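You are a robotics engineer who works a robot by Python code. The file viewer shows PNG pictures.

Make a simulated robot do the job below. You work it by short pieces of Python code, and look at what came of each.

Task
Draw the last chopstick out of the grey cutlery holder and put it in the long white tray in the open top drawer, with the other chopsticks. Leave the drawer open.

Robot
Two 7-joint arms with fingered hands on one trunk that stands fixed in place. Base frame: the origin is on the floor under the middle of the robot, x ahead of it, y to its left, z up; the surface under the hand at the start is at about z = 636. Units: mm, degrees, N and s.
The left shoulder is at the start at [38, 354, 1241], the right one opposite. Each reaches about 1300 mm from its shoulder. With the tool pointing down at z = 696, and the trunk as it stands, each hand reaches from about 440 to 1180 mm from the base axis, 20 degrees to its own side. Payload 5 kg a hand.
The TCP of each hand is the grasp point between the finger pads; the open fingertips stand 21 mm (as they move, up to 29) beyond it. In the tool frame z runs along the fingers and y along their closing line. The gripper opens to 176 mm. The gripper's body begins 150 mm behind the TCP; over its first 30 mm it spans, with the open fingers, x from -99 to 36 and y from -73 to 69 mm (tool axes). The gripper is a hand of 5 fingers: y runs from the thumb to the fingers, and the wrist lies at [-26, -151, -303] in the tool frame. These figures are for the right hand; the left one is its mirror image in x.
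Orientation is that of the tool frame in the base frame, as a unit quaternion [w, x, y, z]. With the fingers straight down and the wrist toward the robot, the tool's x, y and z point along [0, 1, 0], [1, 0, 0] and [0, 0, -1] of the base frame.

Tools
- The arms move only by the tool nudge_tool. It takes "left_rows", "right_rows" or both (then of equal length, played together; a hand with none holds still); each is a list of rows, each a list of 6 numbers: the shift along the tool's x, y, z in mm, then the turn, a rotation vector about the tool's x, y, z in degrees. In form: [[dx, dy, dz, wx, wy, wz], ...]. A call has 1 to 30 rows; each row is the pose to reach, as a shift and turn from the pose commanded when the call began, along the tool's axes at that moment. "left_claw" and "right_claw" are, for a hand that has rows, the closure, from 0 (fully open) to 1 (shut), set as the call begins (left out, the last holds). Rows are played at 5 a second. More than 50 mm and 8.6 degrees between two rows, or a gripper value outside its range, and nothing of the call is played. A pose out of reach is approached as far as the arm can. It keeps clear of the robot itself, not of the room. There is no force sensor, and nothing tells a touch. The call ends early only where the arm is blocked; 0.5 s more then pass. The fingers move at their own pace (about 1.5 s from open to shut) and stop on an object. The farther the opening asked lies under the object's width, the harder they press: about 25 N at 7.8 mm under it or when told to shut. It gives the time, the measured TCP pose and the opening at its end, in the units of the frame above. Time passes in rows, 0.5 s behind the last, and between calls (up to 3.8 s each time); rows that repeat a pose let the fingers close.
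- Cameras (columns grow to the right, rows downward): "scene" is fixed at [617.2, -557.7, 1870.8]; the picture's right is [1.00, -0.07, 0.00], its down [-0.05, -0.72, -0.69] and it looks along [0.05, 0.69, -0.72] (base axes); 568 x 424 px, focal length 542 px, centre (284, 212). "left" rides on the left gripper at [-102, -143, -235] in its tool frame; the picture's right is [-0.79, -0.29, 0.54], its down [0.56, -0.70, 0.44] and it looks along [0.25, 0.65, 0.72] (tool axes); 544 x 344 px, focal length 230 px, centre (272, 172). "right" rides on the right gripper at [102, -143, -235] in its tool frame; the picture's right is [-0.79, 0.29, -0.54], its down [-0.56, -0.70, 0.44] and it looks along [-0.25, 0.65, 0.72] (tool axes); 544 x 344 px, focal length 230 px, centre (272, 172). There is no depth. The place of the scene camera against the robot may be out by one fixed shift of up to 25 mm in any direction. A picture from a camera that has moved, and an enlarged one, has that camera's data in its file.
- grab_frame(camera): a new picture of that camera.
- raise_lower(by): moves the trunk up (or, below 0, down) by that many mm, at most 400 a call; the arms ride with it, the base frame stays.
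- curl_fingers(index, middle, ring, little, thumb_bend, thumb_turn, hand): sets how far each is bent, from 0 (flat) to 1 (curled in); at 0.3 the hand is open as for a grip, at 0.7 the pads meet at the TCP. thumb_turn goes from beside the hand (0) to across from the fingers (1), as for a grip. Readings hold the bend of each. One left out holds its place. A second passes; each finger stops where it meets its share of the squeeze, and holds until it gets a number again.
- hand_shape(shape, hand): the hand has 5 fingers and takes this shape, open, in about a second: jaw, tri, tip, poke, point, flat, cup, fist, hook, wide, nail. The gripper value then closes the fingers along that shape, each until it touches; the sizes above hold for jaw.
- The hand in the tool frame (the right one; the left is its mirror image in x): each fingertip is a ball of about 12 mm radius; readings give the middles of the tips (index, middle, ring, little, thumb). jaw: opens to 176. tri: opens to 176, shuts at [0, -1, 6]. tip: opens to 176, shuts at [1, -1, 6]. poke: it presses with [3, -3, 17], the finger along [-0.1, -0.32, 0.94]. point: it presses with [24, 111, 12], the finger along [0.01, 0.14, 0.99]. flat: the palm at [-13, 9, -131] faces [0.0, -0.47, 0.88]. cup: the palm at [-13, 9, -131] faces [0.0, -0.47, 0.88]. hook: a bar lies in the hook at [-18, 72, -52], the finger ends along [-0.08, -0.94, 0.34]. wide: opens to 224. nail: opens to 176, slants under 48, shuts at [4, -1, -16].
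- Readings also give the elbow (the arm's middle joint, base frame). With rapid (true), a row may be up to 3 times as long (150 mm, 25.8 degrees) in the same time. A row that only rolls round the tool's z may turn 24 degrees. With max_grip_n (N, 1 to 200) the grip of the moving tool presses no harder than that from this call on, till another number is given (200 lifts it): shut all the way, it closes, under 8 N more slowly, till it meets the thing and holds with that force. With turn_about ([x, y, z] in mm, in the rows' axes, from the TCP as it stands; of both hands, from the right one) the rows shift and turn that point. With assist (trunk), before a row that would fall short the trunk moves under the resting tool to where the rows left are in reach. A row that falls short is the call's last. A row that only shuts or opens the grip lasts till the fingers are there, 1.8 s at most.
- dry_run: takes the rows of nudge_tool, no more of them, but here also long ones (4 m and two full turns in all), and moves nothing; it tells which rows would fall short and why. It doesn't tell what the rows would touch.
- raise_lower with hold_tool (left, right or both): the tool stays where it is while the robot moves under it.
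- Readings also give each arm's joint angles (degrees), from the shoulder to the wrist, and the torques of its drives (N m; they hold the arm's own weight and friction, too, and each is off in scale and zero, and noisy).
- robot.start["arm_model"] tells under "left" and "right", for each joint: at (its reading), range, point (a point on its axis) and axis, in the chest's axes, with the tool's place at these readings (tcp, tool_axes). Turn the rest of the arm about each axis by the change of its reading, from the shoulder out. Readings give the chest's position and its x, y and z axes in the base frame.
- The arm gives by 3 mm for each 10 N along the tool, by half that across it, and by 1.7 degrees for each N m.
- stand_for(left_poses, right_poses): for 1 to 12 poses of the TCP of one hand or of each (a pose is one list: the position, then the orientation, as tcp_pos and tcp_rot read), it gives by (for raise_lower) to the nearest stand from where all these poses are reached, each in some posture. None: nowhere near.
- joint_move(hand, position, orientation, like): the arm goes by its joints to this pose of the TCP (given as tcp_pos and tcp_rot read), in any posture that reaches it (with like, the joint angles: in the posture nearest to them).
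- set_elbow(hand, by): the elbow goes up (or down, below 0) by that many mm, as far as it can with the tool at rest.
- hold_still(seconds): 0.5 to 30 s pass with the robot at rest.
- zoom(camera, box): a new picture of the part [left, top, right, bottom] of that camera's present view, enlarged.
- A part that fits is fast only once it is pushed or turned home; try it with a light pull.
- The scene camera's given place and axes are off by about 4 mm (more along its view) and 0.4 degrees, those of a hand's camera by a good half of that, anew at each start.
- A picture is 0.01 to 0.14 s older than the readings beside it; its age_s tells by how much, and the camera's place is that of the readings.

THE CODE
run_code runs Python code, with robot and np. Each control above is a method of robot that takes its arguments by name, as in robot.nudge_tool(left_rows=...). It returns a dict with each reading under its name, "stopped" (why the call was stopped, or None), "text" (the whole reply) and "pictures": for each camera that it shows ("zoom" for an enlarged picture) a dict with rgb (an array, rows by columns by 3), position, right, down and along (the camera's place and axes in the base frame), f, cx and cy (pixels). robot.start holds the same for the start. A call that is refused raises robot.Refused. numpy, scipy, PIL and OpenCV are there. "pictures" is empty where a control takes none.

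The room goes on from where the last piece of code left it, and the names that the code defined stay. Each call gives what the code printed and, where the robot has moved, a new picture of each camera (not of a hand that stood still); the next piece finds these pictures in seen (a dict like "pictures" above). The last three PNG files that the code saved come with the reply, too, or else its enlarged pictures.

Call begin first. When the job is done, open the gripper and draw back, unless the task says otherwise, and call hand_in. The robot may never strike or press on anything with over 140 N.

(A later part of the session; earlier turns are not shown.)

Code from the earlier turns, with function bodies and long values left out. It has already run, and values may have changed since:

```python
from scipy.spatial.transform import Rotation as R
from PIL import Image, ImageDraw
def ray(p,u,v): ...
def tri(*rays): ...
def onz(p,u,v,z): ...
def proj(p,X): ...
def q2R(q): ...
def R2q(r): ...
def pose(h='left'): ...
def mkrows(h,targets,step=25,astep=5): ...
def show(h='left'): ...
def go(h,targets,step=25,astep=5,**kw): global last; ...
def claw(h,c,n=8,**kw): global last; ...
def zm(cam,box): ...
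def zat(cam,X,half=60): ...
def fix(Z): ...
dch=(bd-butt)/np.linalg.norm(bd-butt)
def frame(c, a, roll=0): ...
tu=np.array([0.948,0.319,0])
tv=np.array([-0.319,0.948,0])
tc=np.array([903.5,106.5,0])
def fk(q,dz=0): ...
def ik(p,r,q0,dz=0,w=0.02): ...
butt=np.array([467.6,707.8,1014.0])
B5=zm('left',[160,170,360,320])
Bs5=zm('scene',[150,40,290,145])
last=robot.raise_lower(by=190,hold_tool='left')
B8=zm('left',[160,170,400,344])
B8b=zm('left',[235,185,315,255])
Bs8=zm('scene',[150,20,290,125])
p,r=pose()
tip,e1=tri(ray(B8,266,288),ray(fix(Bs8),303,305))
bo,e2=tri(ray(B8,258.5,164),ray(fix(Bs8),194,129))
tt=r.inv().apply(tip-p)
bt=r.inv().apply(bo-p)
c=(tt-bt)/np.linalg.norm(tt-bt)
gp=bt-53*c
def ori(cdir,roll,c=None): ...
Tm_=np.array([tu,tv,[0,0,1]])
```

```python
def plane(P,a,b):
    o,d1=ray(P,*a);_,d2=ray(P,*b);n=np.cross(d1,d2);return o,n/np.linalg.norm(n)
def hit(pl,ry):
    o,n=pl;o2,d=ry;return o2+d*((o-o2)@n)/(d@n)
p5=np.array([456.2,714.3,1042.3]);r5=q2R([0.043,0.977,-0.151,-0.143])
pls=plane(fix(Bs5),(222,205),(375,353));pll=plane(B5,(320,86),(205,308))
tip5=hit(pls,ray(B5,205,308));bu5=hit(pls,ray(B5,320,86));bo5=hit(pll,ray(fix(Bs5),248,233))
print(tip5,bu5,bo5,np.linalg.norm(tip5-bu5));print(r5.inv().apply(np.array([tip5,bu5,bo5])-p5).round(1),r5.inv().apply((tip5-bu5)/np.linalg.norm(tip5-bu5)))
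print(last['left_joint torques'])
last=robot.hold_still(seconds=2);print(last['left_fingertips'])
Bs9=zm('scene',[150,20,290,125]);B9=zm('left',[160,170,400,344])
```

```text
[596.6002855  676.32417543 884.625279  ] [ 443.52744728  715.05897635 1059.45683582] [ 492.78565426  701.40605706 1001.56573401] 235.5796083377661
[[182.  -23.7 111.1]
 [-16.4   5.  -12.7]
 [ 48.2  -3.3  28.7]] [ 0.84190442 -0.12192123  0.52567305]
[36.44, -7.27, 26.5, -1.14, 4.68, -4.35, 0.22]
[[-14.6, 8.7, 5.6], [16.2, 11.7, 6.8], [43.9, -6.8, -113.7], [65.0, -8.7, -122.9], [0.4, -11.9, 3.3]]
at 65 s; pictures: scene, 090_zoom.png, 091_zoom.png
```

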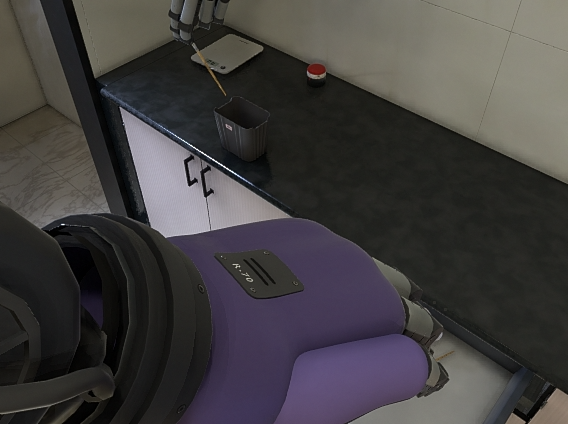

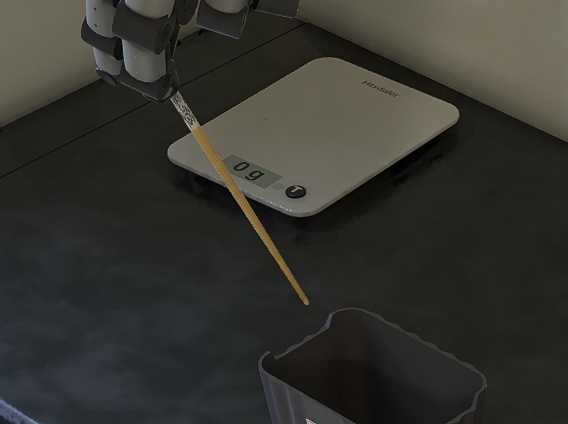

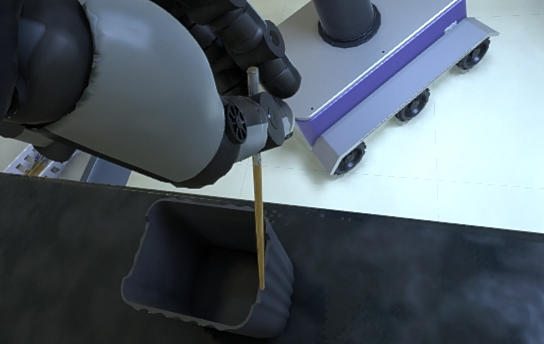

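```python
def measure(PL,tl,bl,PS,ts,bs):
    p,r=pose()
    tip,e1=tri(ray(PL,*tl),ray(fix(PS),*ts));bo,e2=tri(ray(PL,*bl),ray(fix(PS),*bs))
    tt=r.inv().apply(tip-p);bt=r.inv().apply(bo-p);c=(tt-bt)/np.linalg.norm(tt-bt)
    print('tip',tip,e1,'bound',bo,e2,'len',np.linalg.norm(tip-bo).round(1),'tool: tip',tt.round(1),'c',c.round(3),'butt',(bt-80*c).round(1),'dir',r.apply(c).round(3))
    return tt,c
tt,c=measure(B9,(262,288),(257,165),Bs9,(307,303),(195,129))
def align(a,b):
    a=a/np.linalg.norm(a);b=b/np.linalg.norm(b);x=np.cross(a,b);return R.from_rotvec(x/np.linalg.norm(x)*np.arctan2(np.linalg.norm(x),a@b))
p,r=pose()
rn=align(r.apply(c),dch)*r
print(rn.as_matrix().round(2))
p1=np.array([580,657,1020.])-rn.apply(tt)
tip0=butt+236*dch
p2=tip0-dch*4+[0,0,3]-rn.apply(tt)
print(p1,p2,[(p2+rn.apply(t)).round() for t in last['left_fingertips']])
d=robot.dry_run(left_rows=mkrows('left',[(p1,rn),(p2,rn)],20,4));print(d['text'])
if 'short' not in d['text']:
    go('left',[(p1,rn)],10,3);print(last['left_fingertips'])
    Bs10=zm('scene',[150,20,290,125]);B10=zm('left',[160,170,400,344])
```

```text
tip [531.7 730.3 988.9] [0.1, 0.1] bound [ 471.   719.4 1131. ] [0.0, 0.0] len 154.9 tool: tip [129.7 -60.  161.6] c [ 0.585 -0.295  0.755] butt [ -7.8   9.3 -15.8] dir [ 0.392  0.07  -0.917]
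[[ 0.85 -0.52  0.06]
 [-0.47 -0.81 -0.35]
 [ 0.23  0.27 -0.94]]
[ 428.51792228  726.19740234 1157.10142099] [ 478.06246115  707.01422662 1003.43516251] [array([461., 705., 997.]), array([ 486.,  688., 1004.]), array([ 512.,  731., 1118.]), array([ 530.,  726., 1131.]), array([485., 715., 997.])]
every row is in reach
left fingertips at the last pose, as now bent (base frame): [[459.0, 705.0, 996.0], [484.0, 688.0, 1004.0], [511.0, 732.0, 1118.0], [529.0, 726.0, 1131.0], [483.0, 716.0, 996.0]]
{'t': 67.7, 'stopped': None, 'left_tcp_pos': [428.6, 727.2, 1155.9], 'left_tcp_rot': [0.162, 0.947, -0.265, 0.078], 'left_width': 1.3, 'left_elbow': [88.9, 849.8, 1616.2], 'left_joint angles': [91.5, 86.3, -118.4, 79.9, 141.5, -93.4, -144.2]}
[[-14.6, 8.7, 5.6], [16.2, 11.7, 6.8], [43.9, -6.8, -113.7], [65.0, -8.7, -122.9], [0.4, -11.9, 3.3]]
at 68 s; pictures: scene, left, 095_zoom.png, 096_zoom.png
```

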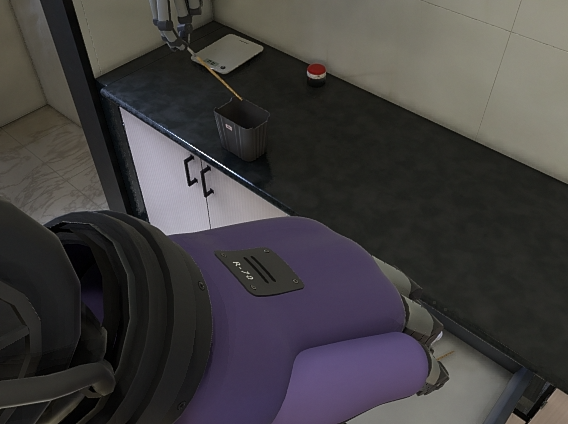

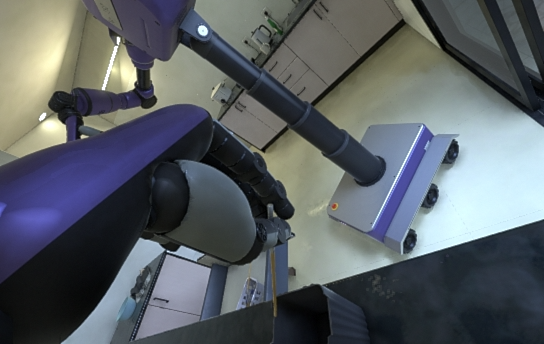

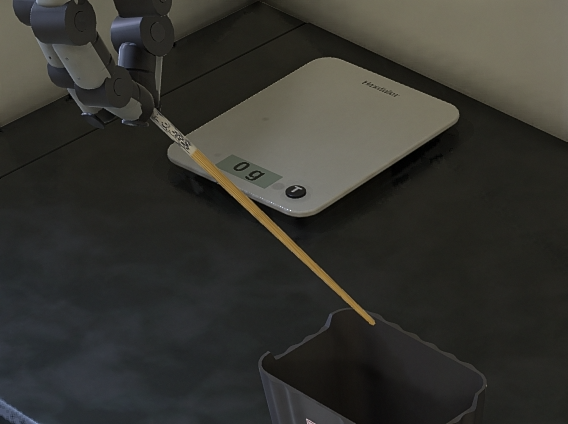

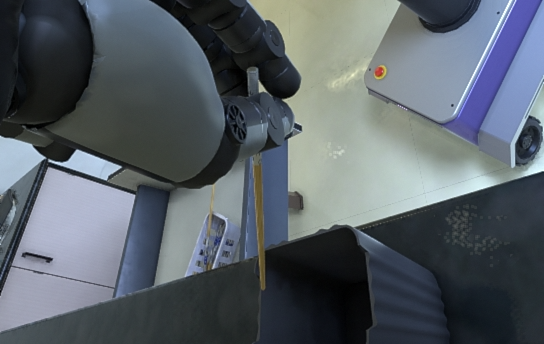

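```python
tt,c=measure(B10,(263,289),(257,165),Bs10,(374,323),(193,151))
last=robot.hold_still(seconds=5);print(last['left_fingertips'])
Bs11=zm('scene',[150,20,290,125]);B11=zm('left',[160,170,400,344]);B11b=zm('left',[235,185,315,255])
```

```text
tip [ 579.5  657.3 1020.8] [0.7, 0.7] bound [ 470.4  705.5 1123.6] [1.0, 1.0] len 157.5 tool: tip [129.6 -59.1 160.1] c [ 0.58  -0.292  0.76 ] butt [ -8.2  10.2 -20.5] dir [ 0.693 -0.306 -0.653]
[[-14.6, 8.7, 5.6], [16.2, 11.7, 6.8], [43.9, -6.8, -113.7], [65.0, -8.7, -122.9], [0.5, -12.0, 4.1]]
at 73 s; pictures: scene, 099_zoom.png, 100_zoom.png, 101_zoom.png
```

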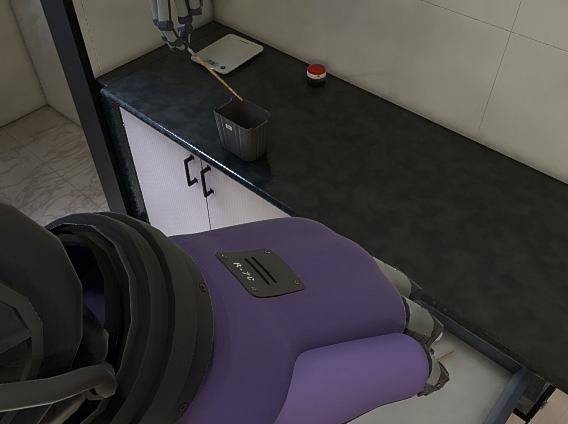

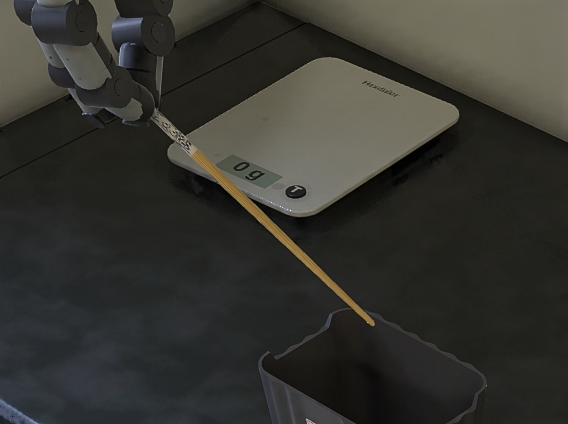

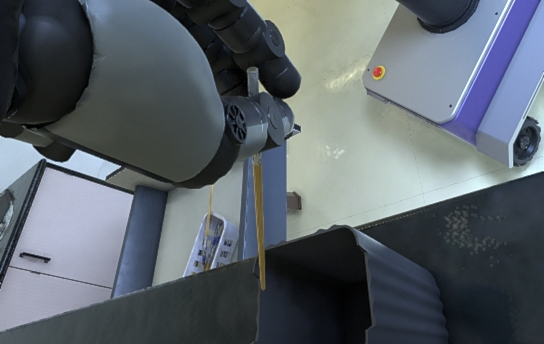

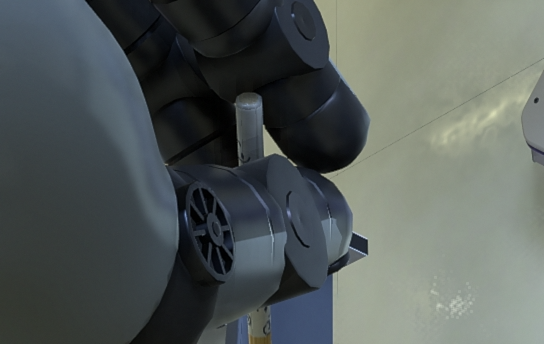

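```python
p,r=pose()
p2=tip0-dch*7+[0,0,2]-rn.apply(tt)
go('left',[(p2-dch*15+[0,0,15],rn)],12,3)
go('left',[(p2,rn)],5,3);print(p2,last['left_fingertips'])
Bs12=zm('scene',[170,65,270,140]);B12=zm('left',[160,170,400,344])
```

```text
{'t': 75.6, 'stopped': None, 'left_tcp_pos': [463.8, 712.0, 1028.9], 'left_tcp_rot': [0.164, 0.947, -0.266, 0.077], 'left_width': 1.3, 'left_elbow': [173.7, 825.5, 1559.2], 'left_joint angles': [70.2, 74.3, -109.8, 67.1, 146.6, -87.3, -153.9]}
{'t': 77.2, 'stopped': None, 'left_tcp_pos': [478.0, 707.8, 1002.4], 'left_tcp_rot': [0.162, 0.948, -0.262, 0.08], 'left_width': 1.5, 'left_elbow': [185.5, 816.2, 1537.4], 'left_joint angles': [62.1, 71.6, -101.5, 63.2, 145.1, -87.2, -154.3]}
[ 476.58533939  708.0657017  1002.70717707] [[-14.6, 8.7, 5.6], [16.2, 11.7, 6.8], [43.9, -6.8, -113.7], [65.0, -8.7, -122.9], [0.5, -12.0, 4.4]]
at 77 s; pictures: scene, left, 105_zoom.png, 106_zoom.png
```

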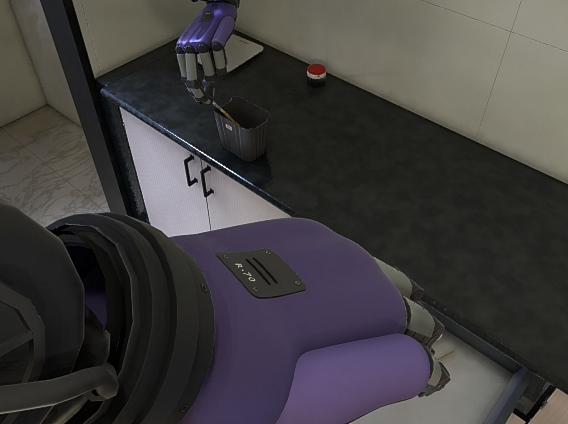

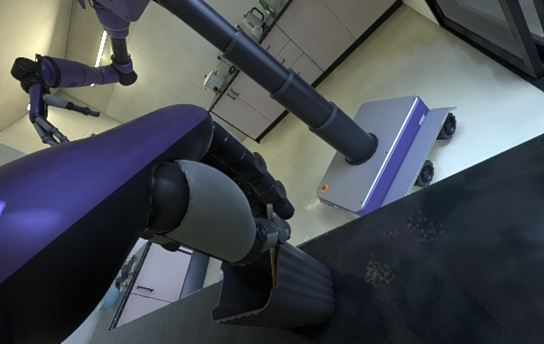

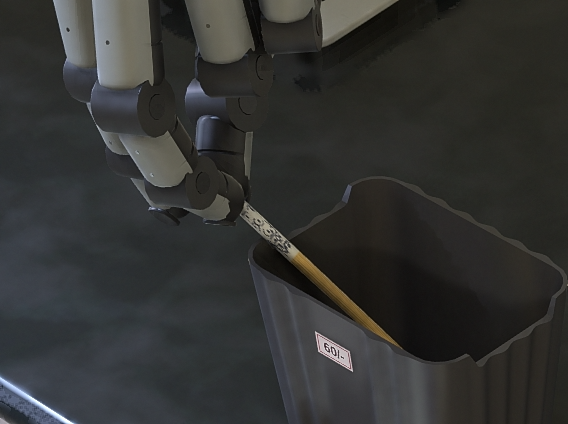

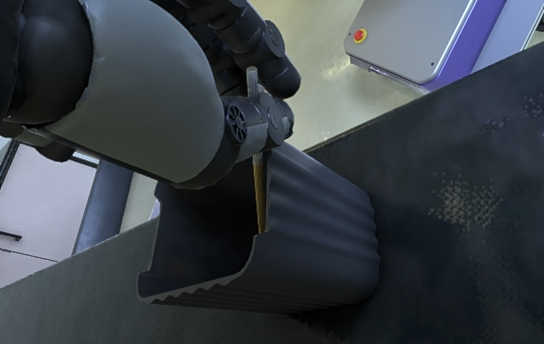

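```python
claw('left',0.76,n=8)
Bs13=zm('scene',[170,65,270,140])
p,r=pose()
go('left',[(p+[0,0,75],None)],10,3)
Bs14=zm('scene',[170,65,270,140]);B14=zat('left',[510,690,975],60)
```

```text
0.76 41.8 [0.61, 0.6, 0.95, 0.96, 0.6, 1.0] [[-15.2, 33.0, 6.8], [16.2, 32.2, 7.3], [44.1, -12.0, -96.3], [64.0, -14.1, -107.9], [0.0, -35.2, 4.4]]
{'t': 82.2, 'stopped': None, 'left_tcp_pos': [478.6, 707.7, 1078.8], 'left_tcp_rot': [0.159, 0.948, -0.262, 0.081], 'left_width': 41.8, 'left_elbow': [150.7, 834.9, 1574.2], 'left_joint angles': [66.2, 77.4, -97.7, 71.0, 141.9, -89.7, -147.4]}
at 82 s; pictures: scene, left, 109_zoom.png, 111_zoom.png, 113_zoom.png
```

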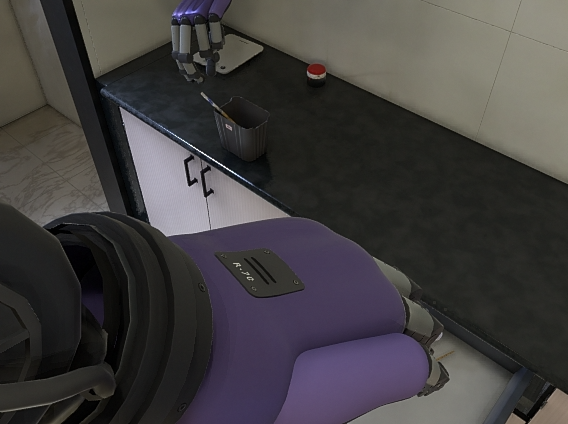

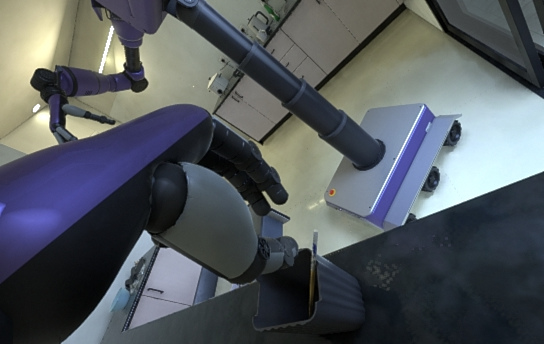

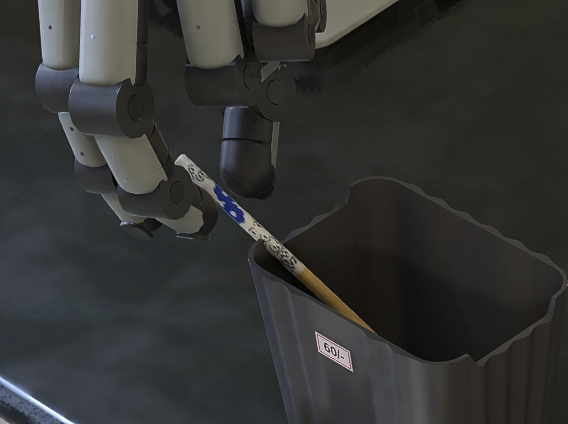

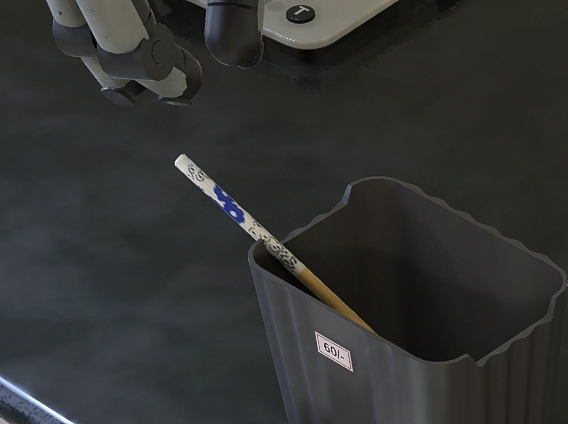

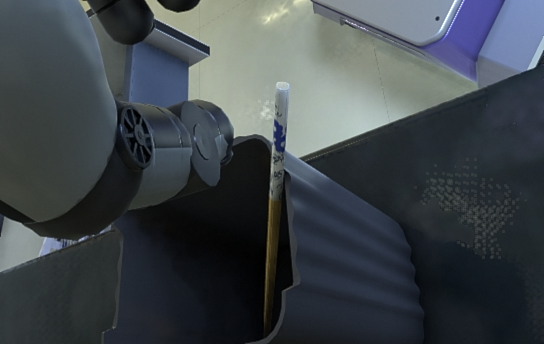

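```python
b_,e=tri(ray(B14,282.5,85),ray(fix(Bs14),181,159));o_,e2=tri(ray(B14,275,201),ray(fix(Bs14),298,270));print(b_,e,o_,e2,(o_-b_)/np.linalg.norm(o_-b_))
last=robot.hand_shape(shape='tip',hand='left');claw('left',0.82)
butt=(butt+b_)/2; dch=(dch+(o_-b_)/np.linalg.norm(o_-b_));dch/=np.linalg.norm(dch)
rg=frame(dch,18,-8);pg=butt+dch*36-rg.apply([-1,0,4])
T=[(pg-rg.apply([0,0,70]),rg),(pg-rg.apply([0,0,30]),rg)]
d=robot.dry_run(left_rows=mkrows('left',T+[(pg,rg),(pg-dch*60+[0,0,125],rg)],20,4));print(d['text'])
if 'short' not in d['text']:
    go('left',T,10,3)
    C1=zat('left',pg,40);Cs1=zm('scene',[170,65,270,140])
    p,r=pose();print(proj(C1,butt),proj(C1,butt+36*dch),[proj(C1,p+r.apply(t)) for t in last['left_fingertips']])
```

```text
[ 467.1  707.1 1013.5] [1.4, 1.4] [522.6 686.1 961.4] [1.7, 1.7] [ 0.70283239 -0.26593658 -0.65977599]
0.82 29.4 [0.62, 0.93, 0.95, 0.96, 0.63, 1.0] [[0.3, 27.8, 7.2], [14.3, -6.7, -83.2], [44.0, -13.9, -96.9], [64.0, -14.1, -107.9], [-0.6, -29.6, 6.3]]
every row is in reach
left fingertips at the last pose, as now bent (base frame): [[442.0, 687.0, 1156.0], [502.0, 713.0, 1229.0], [534.0, 710.0, 1230.0], [556.0, 705.0, 1232.0], [459.0, 742.0, 1151.0]]
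{'t': 90.9, 'stopped': None, 'left_tcp_pos': [507.3, 695.3, 1023.6], 'left_tcp_rot': [0.022, 0.966, -0.154, -0.208], 'left_width': 29.6, 'left_elbow': [288.6, 764.1, 1520.7], 'left_joint angles': [69.4, 58.8, -103.8, 56.4, 130.7, -95.1, -112.0]}
[357.1 107.5] [282.2 173.9] [array([204.6,  70.2]), array([-13.1,  87.4]), array([-149.5,  162.2]), array([-253.2,  194.6]), array([265.2, 233.3])]
at 91 s; pictures: scene, left, 120_zoom.png, 121_zoom.png
```

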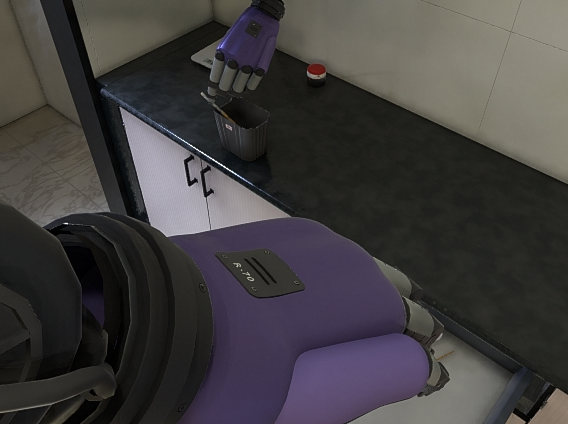

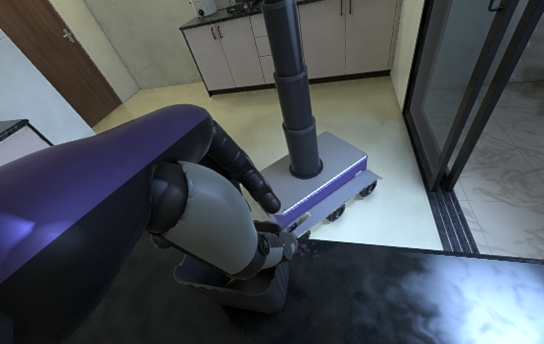

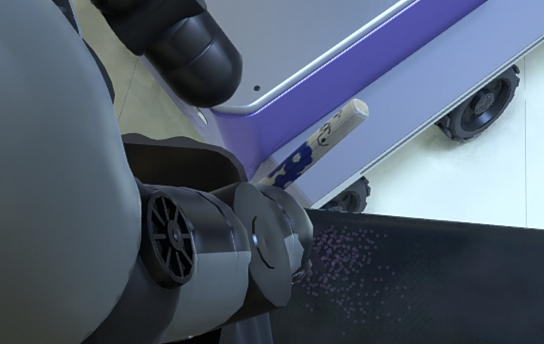

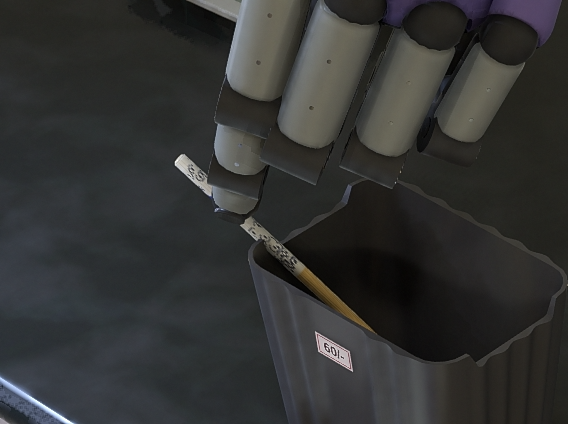

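```python
go('left',[(pg,rg)],6,3)
p,r=pose();print('stick pt in tool',r.inv().apply(butt+36*dch-p))
if np.linalg.norm(p-pg)>1.2:
    go('left',[(pg,rg)],6,3);p,r=pose();print('stick pt in tool',r.inv().apply(butt+36*dch-p))
C2=zat('left',pg,40)
claw('left',1.0,n=10,max_grip_n=12);show()
C3=zat('left',pg,40);Cs3=zm('scene',[170,65,270,140])
```

```text
{'t': 92.4, 'stopped': None, 'left_tcp_pos': [495.4, 697.3, 991.2], 'left_tcp_rot': [0.022, 0.966, -0.154, -0.208], 'left_width': 29.6, 'left_elbow': [286.7, 757.3, 1509.7], 'left_joint angles': [67.6, 58.1, -105.1, 55.1, 131.6, -93.2, -114.1]}
stick pt in tool [-2.0274755   0.77204806  2.08477297]
{'t': 93.0, 'stopped': None, 'left_tcp_pos': [494.1, 696.2, 994.9], 'left_tcp_rot': [0.022, 0.967, -0.149, -0.203], 'left_width': 29.6, 'left_elbow': [282.8, 760.1, 1511.6], 'left_joint angles': [67.7, 58.9, -104.9, 56.3, 131.6, -92.4, -113.6]}
stick pt in tool [ 0.18138565 -1.04394918  4.95560774]
1.0 1.1 [0.69, 1.0, 1.0, 1.0, 0.69, 1.0] [[-2.0, 12.0, 7.4], [14.8, -2.8, -103.1], [44.0, -7.2, -114.7], [64.8, -10.0, -123.7], [0.0, -13.9, 5.1]]
{'t': 96.2, 'stopped': None, 'left_tcp_pos': [494.1, 696.1, 994.8], 'left_tcp_rot': [0.022, 0.967, -0.149, -0.204], 'left_width': 1.1, 'left_elbow': [281.8, 766.0, 1510.0], 'left_joint angles': [67.7, 58.9, -104.8, 56.2, 131.7, -92.6, -113.7]}
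at 96 s; pictures: scene, left, 126_zoom.png, 129_zoom.png, 130_zoom.png
```

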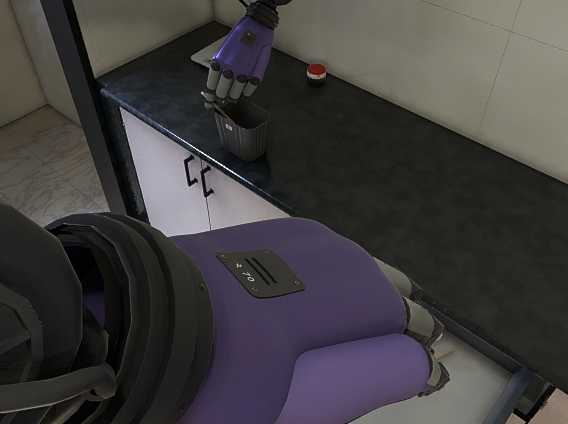

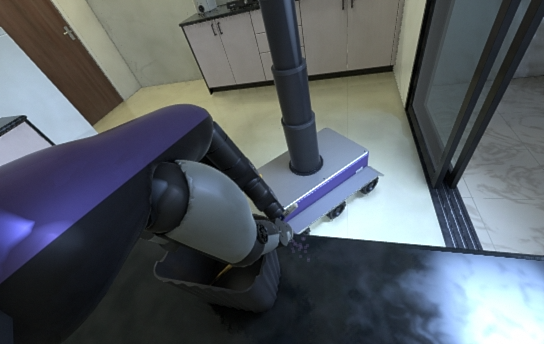

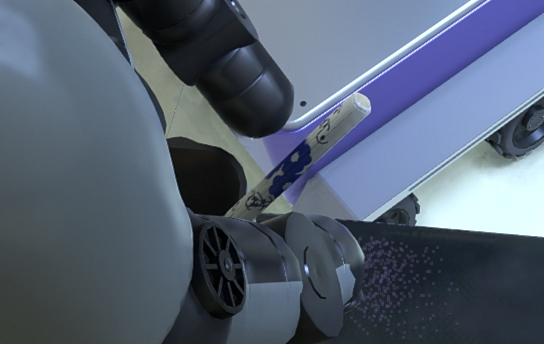

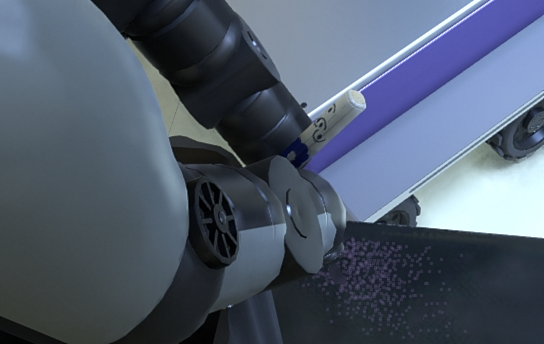

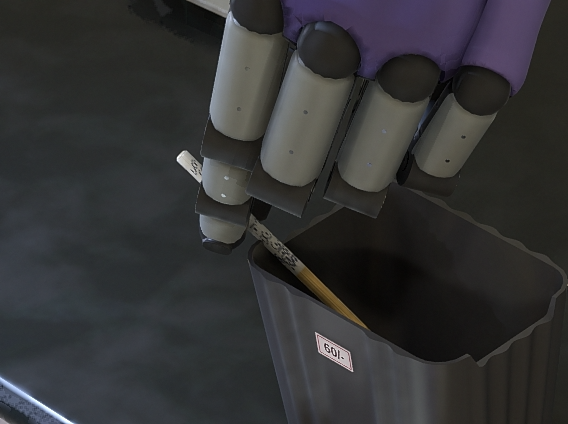

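```python
p,r=pose()
go('left',[(p-dch*25+[0,0,20],None)],7,3);print(last['left_fingertips'])
box=[180,180,340,320]
C4=zm('left',box)
last=robot.hold_still(seconds=5);print(last['left_fingertips'],last['left_width'])
C5=zm('left',box);Cs5=zm('scene',[150,40,290,145])
```

```text
{'t': 97.8, 'stopped': None, 'left_tcp_pos': [476.5, 704.6, 1031.0], 'left_tcp_rot': [0.022, 0.968, -0.149, -0.202], 'left_width': 0.8, 'left_elbow': [258.2, 786.6, 1539.0], 'left_joint angles': [70.8, 63.6, -105.6, 62.9, 130.9, -92.6, -111.2]}
[[-2.7, 5.3, 5.2], [14.8, -2.8, -103.1], [44.0, -7.2, -114.7], [64.8, -10.0, -123.7], [-0.2, -10.1, 4.6]]
[[-2.7, 5.3, 5.2], [14.8, -2.8, -103.1], [44.0, -7.2, -114.7], [64.8, -10.0, -123.7], [-0.2, -10.1, 4.6]] 0.8
at 103 s; pictures: scene, left, 133_zoom.png, 135_zoom.png, 136_zoom.png
```

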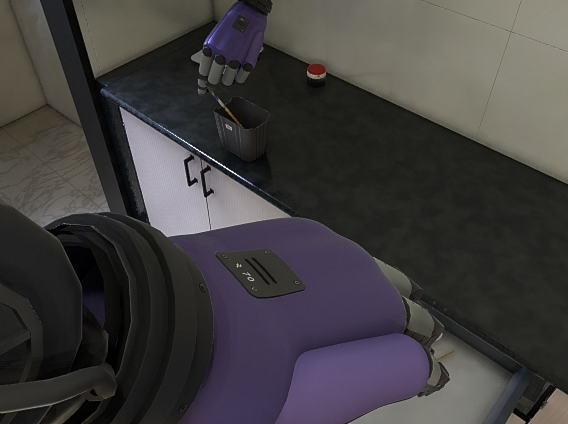

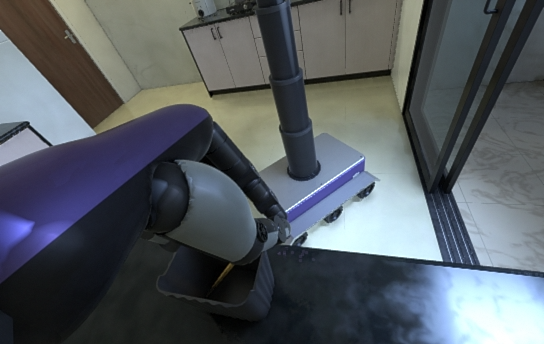

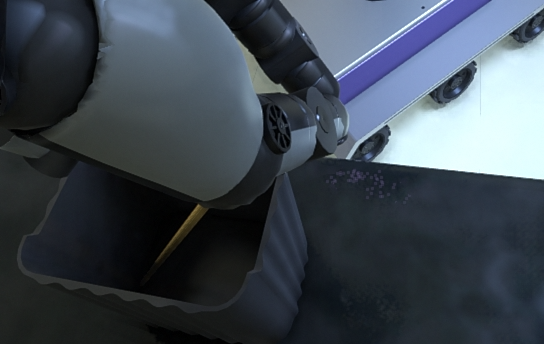

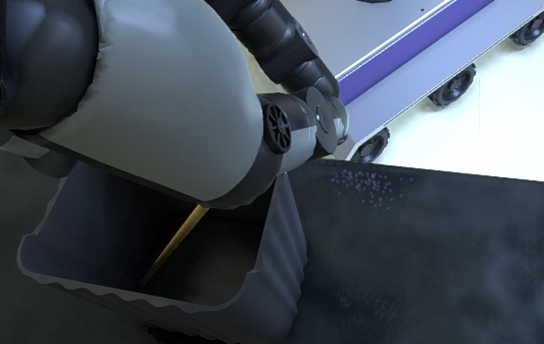

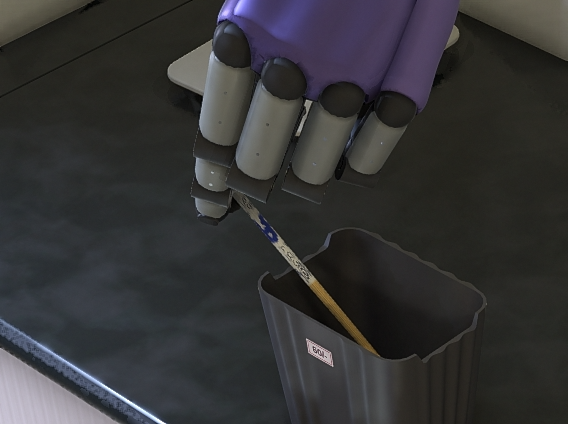

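```python
def totool(P,p,r):
    Q=dict(P);Q['position']=r.inv().apply(P['position']-p)
    for k in('right','down','along'):Q[k]=r.inv().apply(P[k])
    return Q
pc=np.array([494.1,696.1,994.8]);rc=q2R([0.022,0.967,-0.149,-0.204])
T2=totool(C2,pc,rc);T3=totool(C3,pc,rc)
print(T2['position'],T2['f'],'index pred',proj(T2,[0.3,27.8,7.2]),'thumb',proj(T2,[-0.6,-29.6,6.3]))
def ony(P,u,v,y):
    o,d=ray(P,u,v);return (o+d*(y-o[1])/d[1]).round(1)
for y in (-3,-1,1): print(y,'C2',ony(T2,363,103,y),ony(T2,287,172,y),'C3',ony(T3,357,98,y),ony(T3,297,152,y))
Image.fromarray(np.hstack([np.array(Image.fromarray((255*(x['rgb'][20:300,150:400]/255.)**0.6).astype(np.uint8)).resize((750,840),Image.LANCZOS)) for x in (C2,C3)])).save('cmp.png')
x=zm('left',[245,195,305,255]);Image.fromarray((255*(x['rgb']/255.)**0.6).astype(np.uint8)).save('now.png')
x=zm('scene',[180,65,240,110]);Image.fromarray((255*(x['rgb']/255.)**0.6).astype(np.uint8)).save('nows.png')
```

```text
[-101.84441269 -142.68512292 -234.90766548] 987.5 index pred [258.7  98.8] thumb [320.3 261.8]
-3 C2 [-34.6  -3.   -7.8] [-2.5 -3.   1.6] C3 [-34.7  -3.  -11.5] [-10.   -3.   -4.7]
-1 C2 [-33.7  -1.   -4.5] [-1. -1.  5.] C3 [-33.7  -1.   -8.3] [-8.7 -1.  -1.4]
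1 C2 [-32.7   1.   -1.3] [0.4 1.  8.3] C3 [-32.8   1.   -5.2] [-7.4  1.   1.9]
at 103 s; pictures: cmp.png, now.png, nows.png
```

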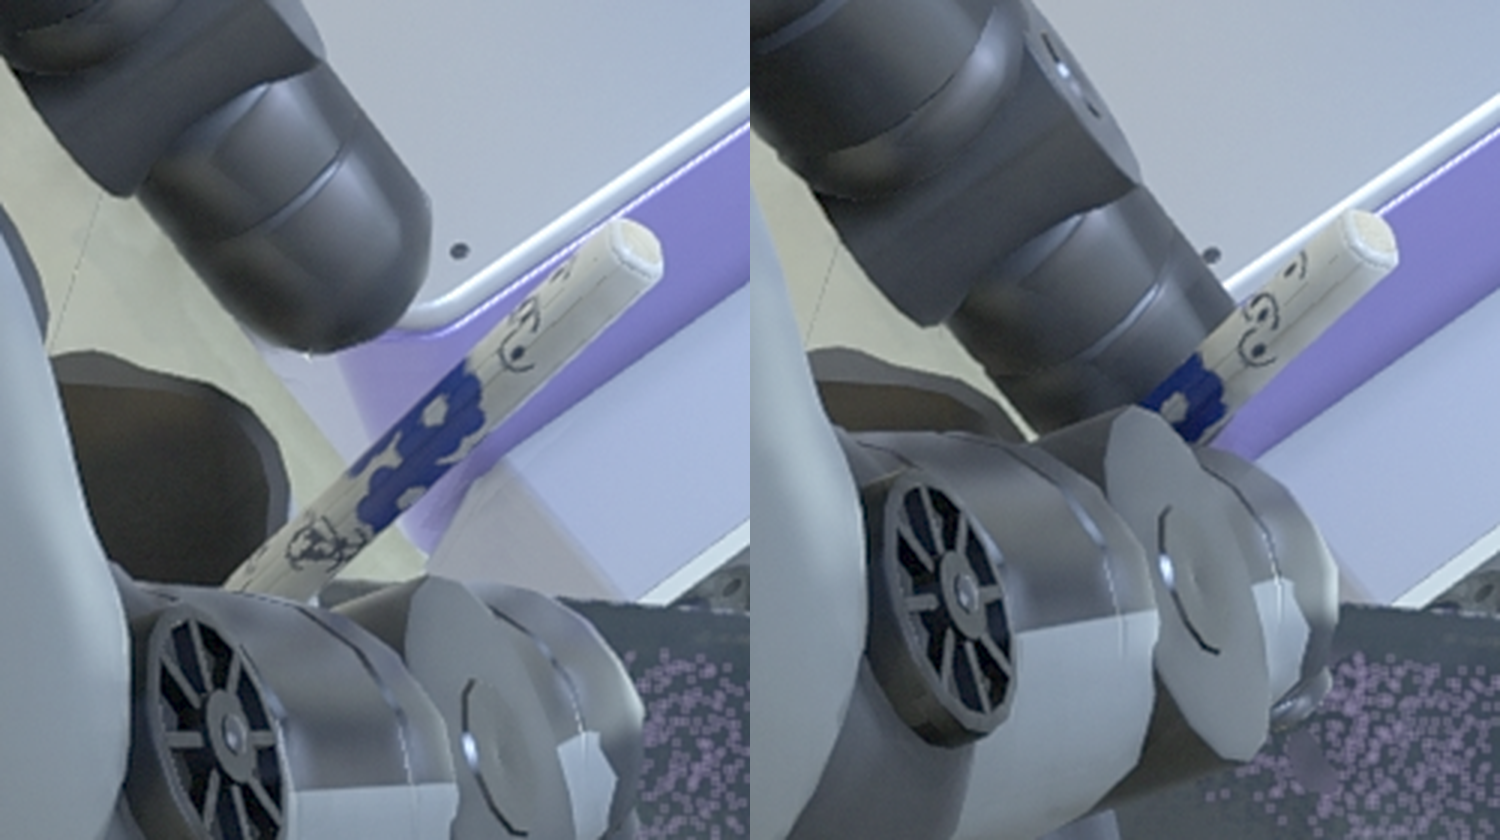

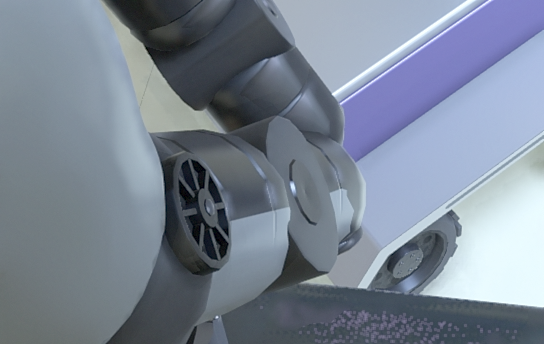

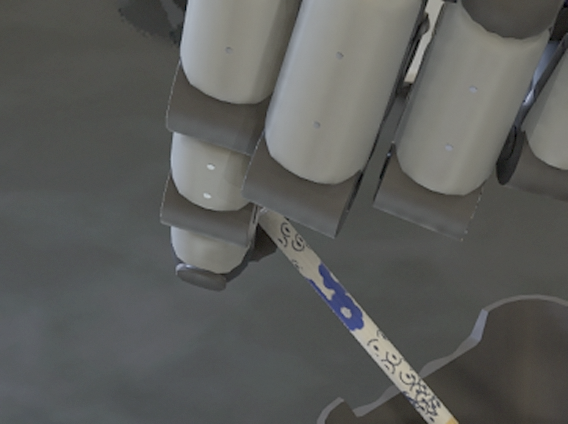

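```python
p,r=pose()
go('left',[(p+[-9,4,-11],None)],3,3)
claw('left',0.8,n=8)
p,r=pose()
go('left',[(p+[0,0,75],None)],10,3)
Cs6=zm('scene',[170,65,270,140])
last=robot.hand_shape(shape='nail',hand='left');print(last['left_width'],last['left_fingertips'])
for cc in (0.7,0.8,0.86,0.9,0.95,1.0): claw('left',cc,n=5,max_grip_n=12)
x=zm('left',[215,170,315,260]);x=zm('scene',[170,20,270,95])
```

```text
{'t': 104.2, 'stopped': None, 'left_tcp_pos': [467.2, 707.1, 1019.0], 'left_tcp_rot': [0.023, 0.967, -0.15, -0.203], 'left_width': 0.8, 'left_elbow': [251.4, 788.1, 1533.1], 'left_joint angles': [69.5, 63.7, -105.3, 62.5, 130.8, -92.2, -112.1]}
0.8 33.8 [0.62, 0.93, 0.95, 0.96, 0.63, 1.0] [[0.1, 29.5, 6.7], [14.9, -5.8, -82.2], [43.2, -12.4, -96.3], [61.8, -13.8, -108.7], [0.3, -32.0, 6.3]]
{'t': 108.7, 'stopped': None, 'left_tcp_pos': [467.7, 707.3, 1094.8], 'left_tcp_rot': [0.022, 0.968, -0.151, -0.202], 'left_width': 33.8, 'left_elbow': [225.1, 805.1, 1570.9], 'left_joint angles': [75.5, 68.9, -104.1, 70.1, 129.3, -95.7, -106.5]}
173.7 [[-0.1, 97.3, 5.2], [14.9, -5.8, -82.2], [43.2, -12.4, -96.3], [61.8, -13.8, -108.7], [0.5, -100.8, 4.0]]
0.7 53.6 [0.64, 0.93, 0.95, 0.96, 0.48, 1.0] [[-2.1, 38.9, -10.6], [15.2, -6.4, -82.8], [44.1, -13.3, -96.5], [64.1, -14.2, -108.0], [-2.5, -41.6, -11.2]]
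0.8 35.2 [0.71, 0.93, 0.95, 0.96, 0.35, 1.0] [[-3.5, 29.6, -15.2], [14.4, -6.9, -83.0], [43.8, -12.5, -97.4], [63.4, -14.1, -108.2], [-2.8, -31.7, -17.4]]
0.86 24.0 [0.72, 0.93, 0.95, 0.96, 0.37, 1.0] [[-4.1, 24.7, -14.8], [14.4, -6.9, -83.0], [43.5, -12.1, -96.3], [64.1, -13.8, -107.9], [-3.4, -26.5, -17.1]]
0.9 16.3 [0.72, 0.93, 0.95, 0.96, 0.39, 1.0] [[-3.7, 22.2, -14.0], [14.4, -6.9, -83.0], [44.4, -12.5, -97.1], [63.7, -14.5, -108.0], [-2.8, -23.5, -15.9]]
0.95 9.5 [0.73, 0.93, 0.95, 0.96, 0.4, 1.0] [[-5.6, 17.8, -14.3], [14.4, -6.9, -83.0], [43.0, -13.3, -96.0], [63.8, -15.4, -108.0], [-2.9, -18.4, -18.1]]
1.0 0.0 [0.74, 0.99, 1.0, 1.0, 0.41, 1.0] [[-6.3, 8.7, -15.1], [15.0, -7.6, -98.1], [43.7, -11.5, -111.1], [65.1, -10.9, -120.7], [-2.6, -11.6, -18.0]]
at 122 s; pictures: scene, left, 143_zoom.png, 151_zoom.png, 152_zoom.png
```

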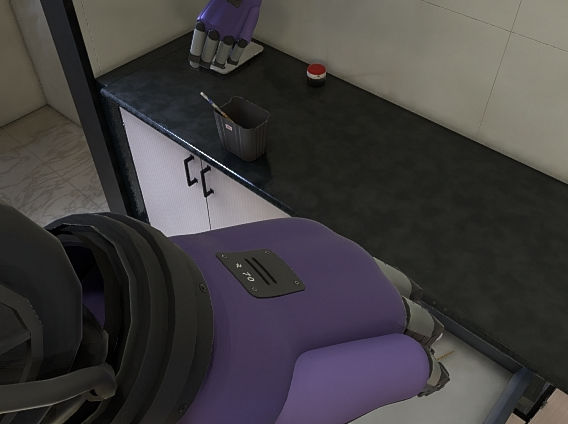

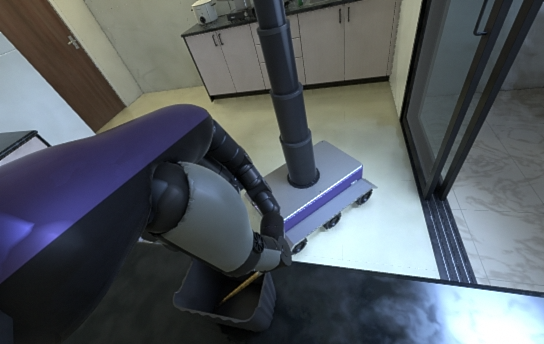

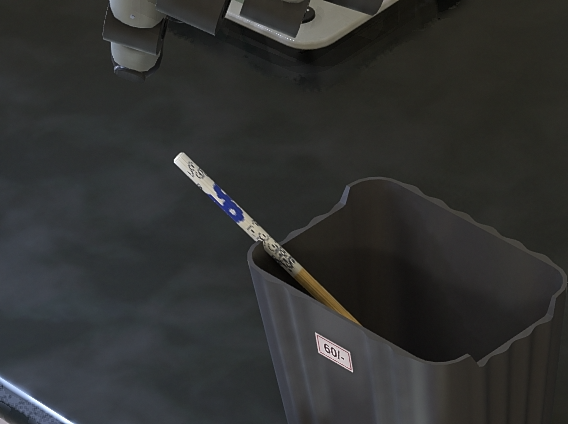

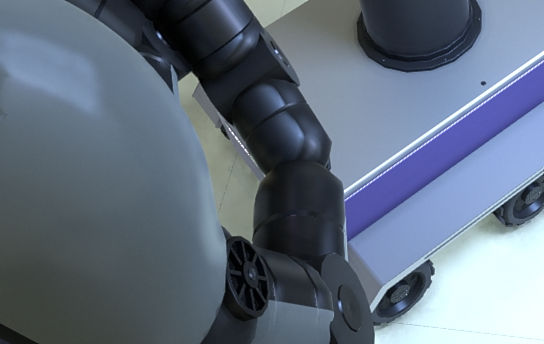

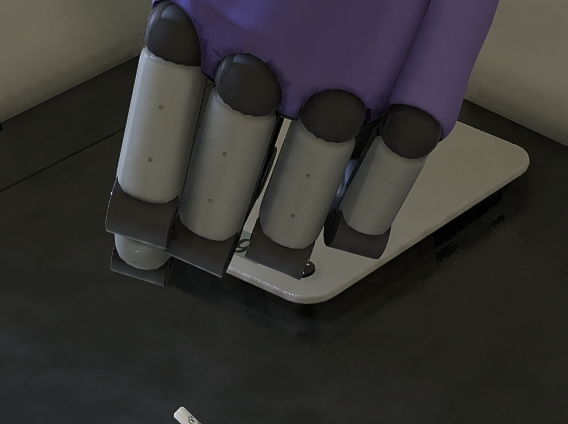

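```python
cx=np.array([-0.05,0.86,-0.5]);cx/=np.linalg.norm(cx)
rv=frame(cx,0,0);pv=np.array([600,520,1130.])
p,r=pose()
T=[(p+[30,-40,40],r),(pv,rv)]
d=robot.dry_run(left_rows=mkrows('left',T,25,5));print(d['text'])
if 'short' not in d['text']:
    go('left',T,25,5)
    ims=[]
    def side():
        p,r=pose();P=fix(robot.grab_frame(camera='scene')['pictures']['scene']);u,v=proj(P,p+r.apply([0,0,-25]))
        x=zm('scene',[u-47,v-35,u+47,v+35]);im=Image.fromarray((255*(x['rgb']/255.)**0.6).astype(np.uint8));dr=ImageDraw.Draw(im)
        for t in [last['left_fingertips'][0],last['left_fingertips'][4],[0,0,0]]:
            a_,b_=proj(fix(x),p+r.apply(t));dr.ellipse([a_-2,b_-2,a_+2,b_+2],fill='red')
        ims.append(np.array(im))
    claw('left',0.94,n=5);side();claw('left',0.82,n=5);side()
    last=robot.hand_shape(shape='tip',hand='left');claw('left',0.95,n=10);side();claw('left',0.85,n=5);side()
    Image.fromarray(np.vstack([np.hstack(ims[:2]),np.hstack(ims[2:])])).save('side.png')
```

```text
every row is in reach
left fingertips at the last pose, as now bent (base frame): [[608.0, 523.0, 1146.0], [589.0, 582.0, 1209.0], [583.0, 613.0, 1204.0], [582.0, 635.0, 1203.0], [587.0, 526.0, 1148.0]]
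{'t': 127.9, 'stopped': None, 'left_tcp_pos': [598.1, 519.7, 1130.8], 'left_tcp_rot': [0.188, 0.664, 0.702, -0.178], 'left_width': 0.0, 'left_elbow': [55.3, 852.3, 1612.9], 'left_joint angles': [73.5, 89.8, -105.2, 115.7, 75.7, -14.8, 42.3]}
0.94 10.2 [0.73, 0.93, 0.95, 0.96, 0.4, 1.0] [[-4.7, 19.6, -13.4], [14.8, -7.0, -83.4], [44.6, -13.1, -97.0], [62.5, -13.8, -108.8], [-3.0, -18.5, -16.6]]
0.82 27.8 [0.71, 0.93, 0.95, 0.96, 0.37, 1.0] [[-3.8, 27.9, -14.5], [14.8, -7.0, -83.4], [44.6, -13.1, -97.0], [62.5, -13.8, -108.8], [-3.1, -30.4, -16.7]]
0.95 11.3 [0.67, 0.93, 0.95, 0.96, 0.67, 1.0] [[-2.4, 17.4, 7.0], [16.1, -5.3, -81.7], [44.1, -11.6, -96.5], [64.0, -14.0, -107.6], [0.5, -17.8, 4.5]]
0.85 27.3 [0.64, 0.93, 0.95, 0.96, 0.64, 1.0] [[-0.8, 25.2, 6.6], [16.1, -5.3, -81.7], [44.1, -11.6, -96.5], [64.0, -14.0, -107.6], [0.1, -27.5, 5.1]]
at 138 s; pictures: scene, left, side.png
```

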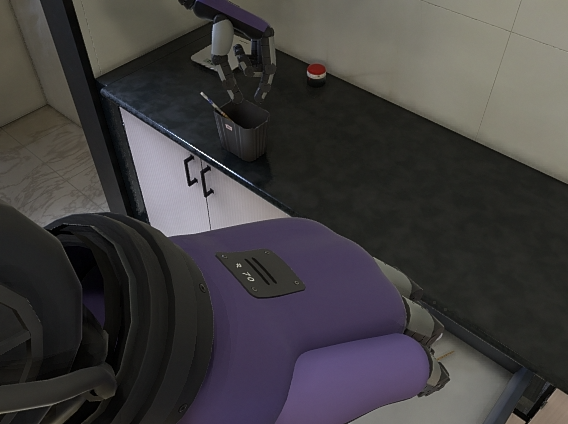

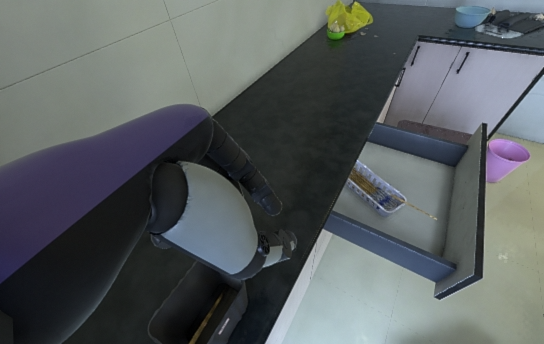

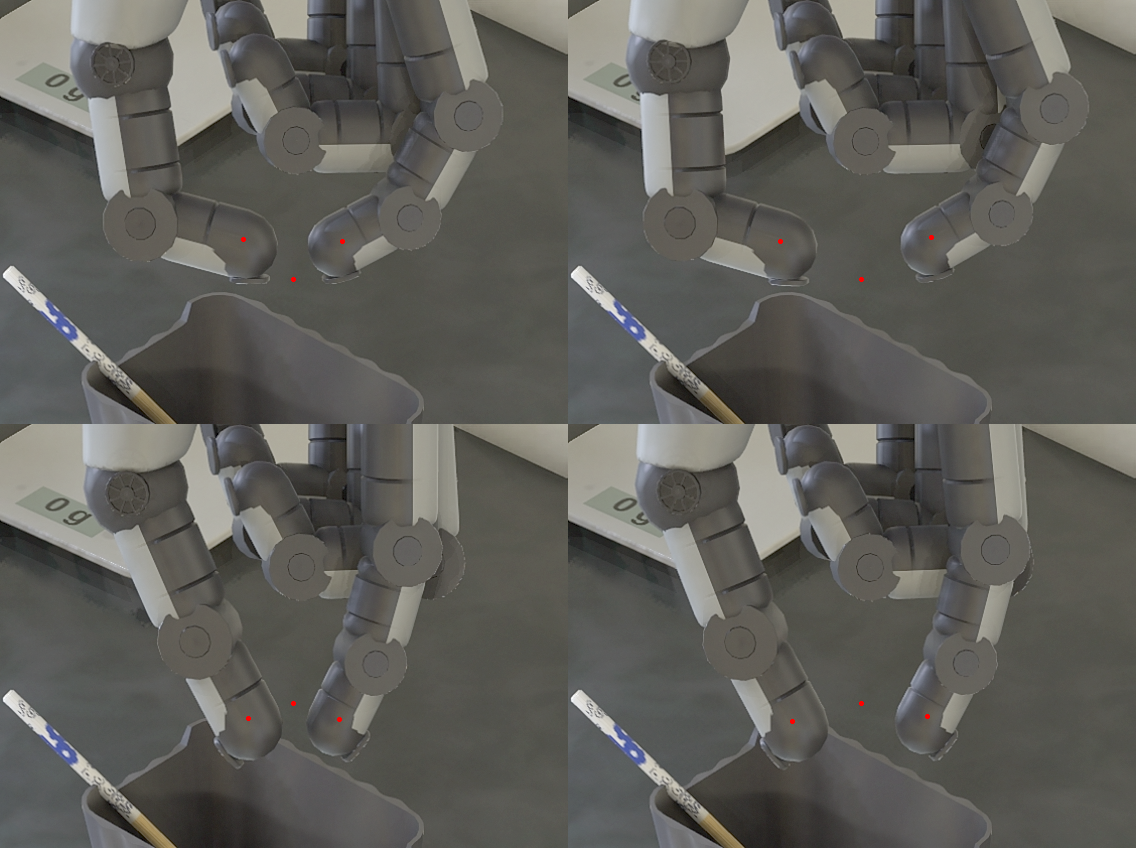

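```python
last=robot.hand_shape(shape='nail',hand='left');claw('left',0.83,n=8)
for a,roll in ((0,0),(4,0),(4,-10),(4,10)):
    rg=frame(dch,a,roll);pg=butt+dch*33-rg.apply([-4,0,-7])
    d=robot.dry_run(left_rows=mkrows('left',[(pg+[0,0,110],rg),(pg-rg.apply([0,0,35]),rg),(pg,rg),(pg-dch*60+[0,0,120],rg)],40,8));print(a,roll,d['text'].split('\n')[0])
    q,e=ik(pg,rg,np.array([67.7,58.9,-104.8,56.2,131.7,-92.6,-113.7]));print(q.round(),e)
```

```text
0.83 29.3 [0.71, 0.93, 0.95, 0.96, 0.36, 1.0] [[-3.1, 28.5, -13.7], [15.0, -6.8, -82.3], [43.3, -12.1, -96.5], [64.0, -14.7, -107.6], [-2.6, -29.0, -16.9]]
0 0 every row is in reach
[  66.   42. -111.   37.  126. -104. -110.] 0.008898479418124945
4 0 every row is in reach
[  67.   46. -110.   43.  126. -101. -109.] 0.004863798029395376
4 -10 every row is in reach
[  62.   40. -107.   24.  132. -111. -117.] 0.026962765944325666
4 10 every row is in reach
[  71.   49. -113.   56.  118.  -94. -103.] 0.0018202723067467
at 144 s; pictures: scene
```

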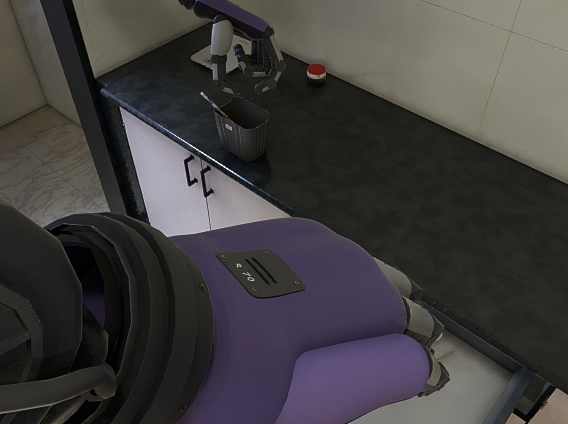

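```python
rg=frame(dch,5,0);pg=butt+dch*33-rg.apply([-4,0,-7])
go('left',[(pg+[0,0,120],rg)],25,5)
if last['stopped'] is None:
    go('left',[(pg-rg.apply([0,0,60]),rg),(pg-rg.apply([0,0,30]),rg)],10,3)
    D1=zat('left',pg,45);Ds1=zm('scene',[170,65,290,155])
    p,r=pose();print(proj(D1,butt),proj(D1,butt+33*dch),proj(D1,butt+80*dch),[proj(D1,p+r.apply(t)) for t in last['left_fingertips']])
```

```text
{'t': 149.4, 'stopped': None, 'left_tcp_pos': [490.1, 696.7, 1103.2], 'left_tcp_rot': [-0.06, 0.934, -0.183, -0.301], 'left_width': 29.4, 'left_elbow': [301.2, 760.9, 1560.1], 'left_joint angles': [78.6, 58.4, -109.1, 64.3, 124.1, -103.0, -99.0]}
{'t': 152.9, 'stopped': None, 'left_tcp_pos': [505.9, 694.1, 1007.4], 'left_tcp_rot': [-0.056, 0.933, -0.181, -0.306], 'left_width': 29.4, 'left_elbow': [345.2, 710.8, 1497.1], 'left_joint angles': [68.7, 49.3, -106.6, 48.4, 123.7, -101.4, -106.6]}
[348.4 109.8] [272.8 161.4] [173.5 229. ] [array([193.4,  65.6]), array([ 27.5, 113.8]), array([-91.1, 170.5]), array([-184.8,  208.9]), array([239.1, 216.7])]
at 153 s; pictures: scene, left, 180_zoom.png, 181_zoom.png
```

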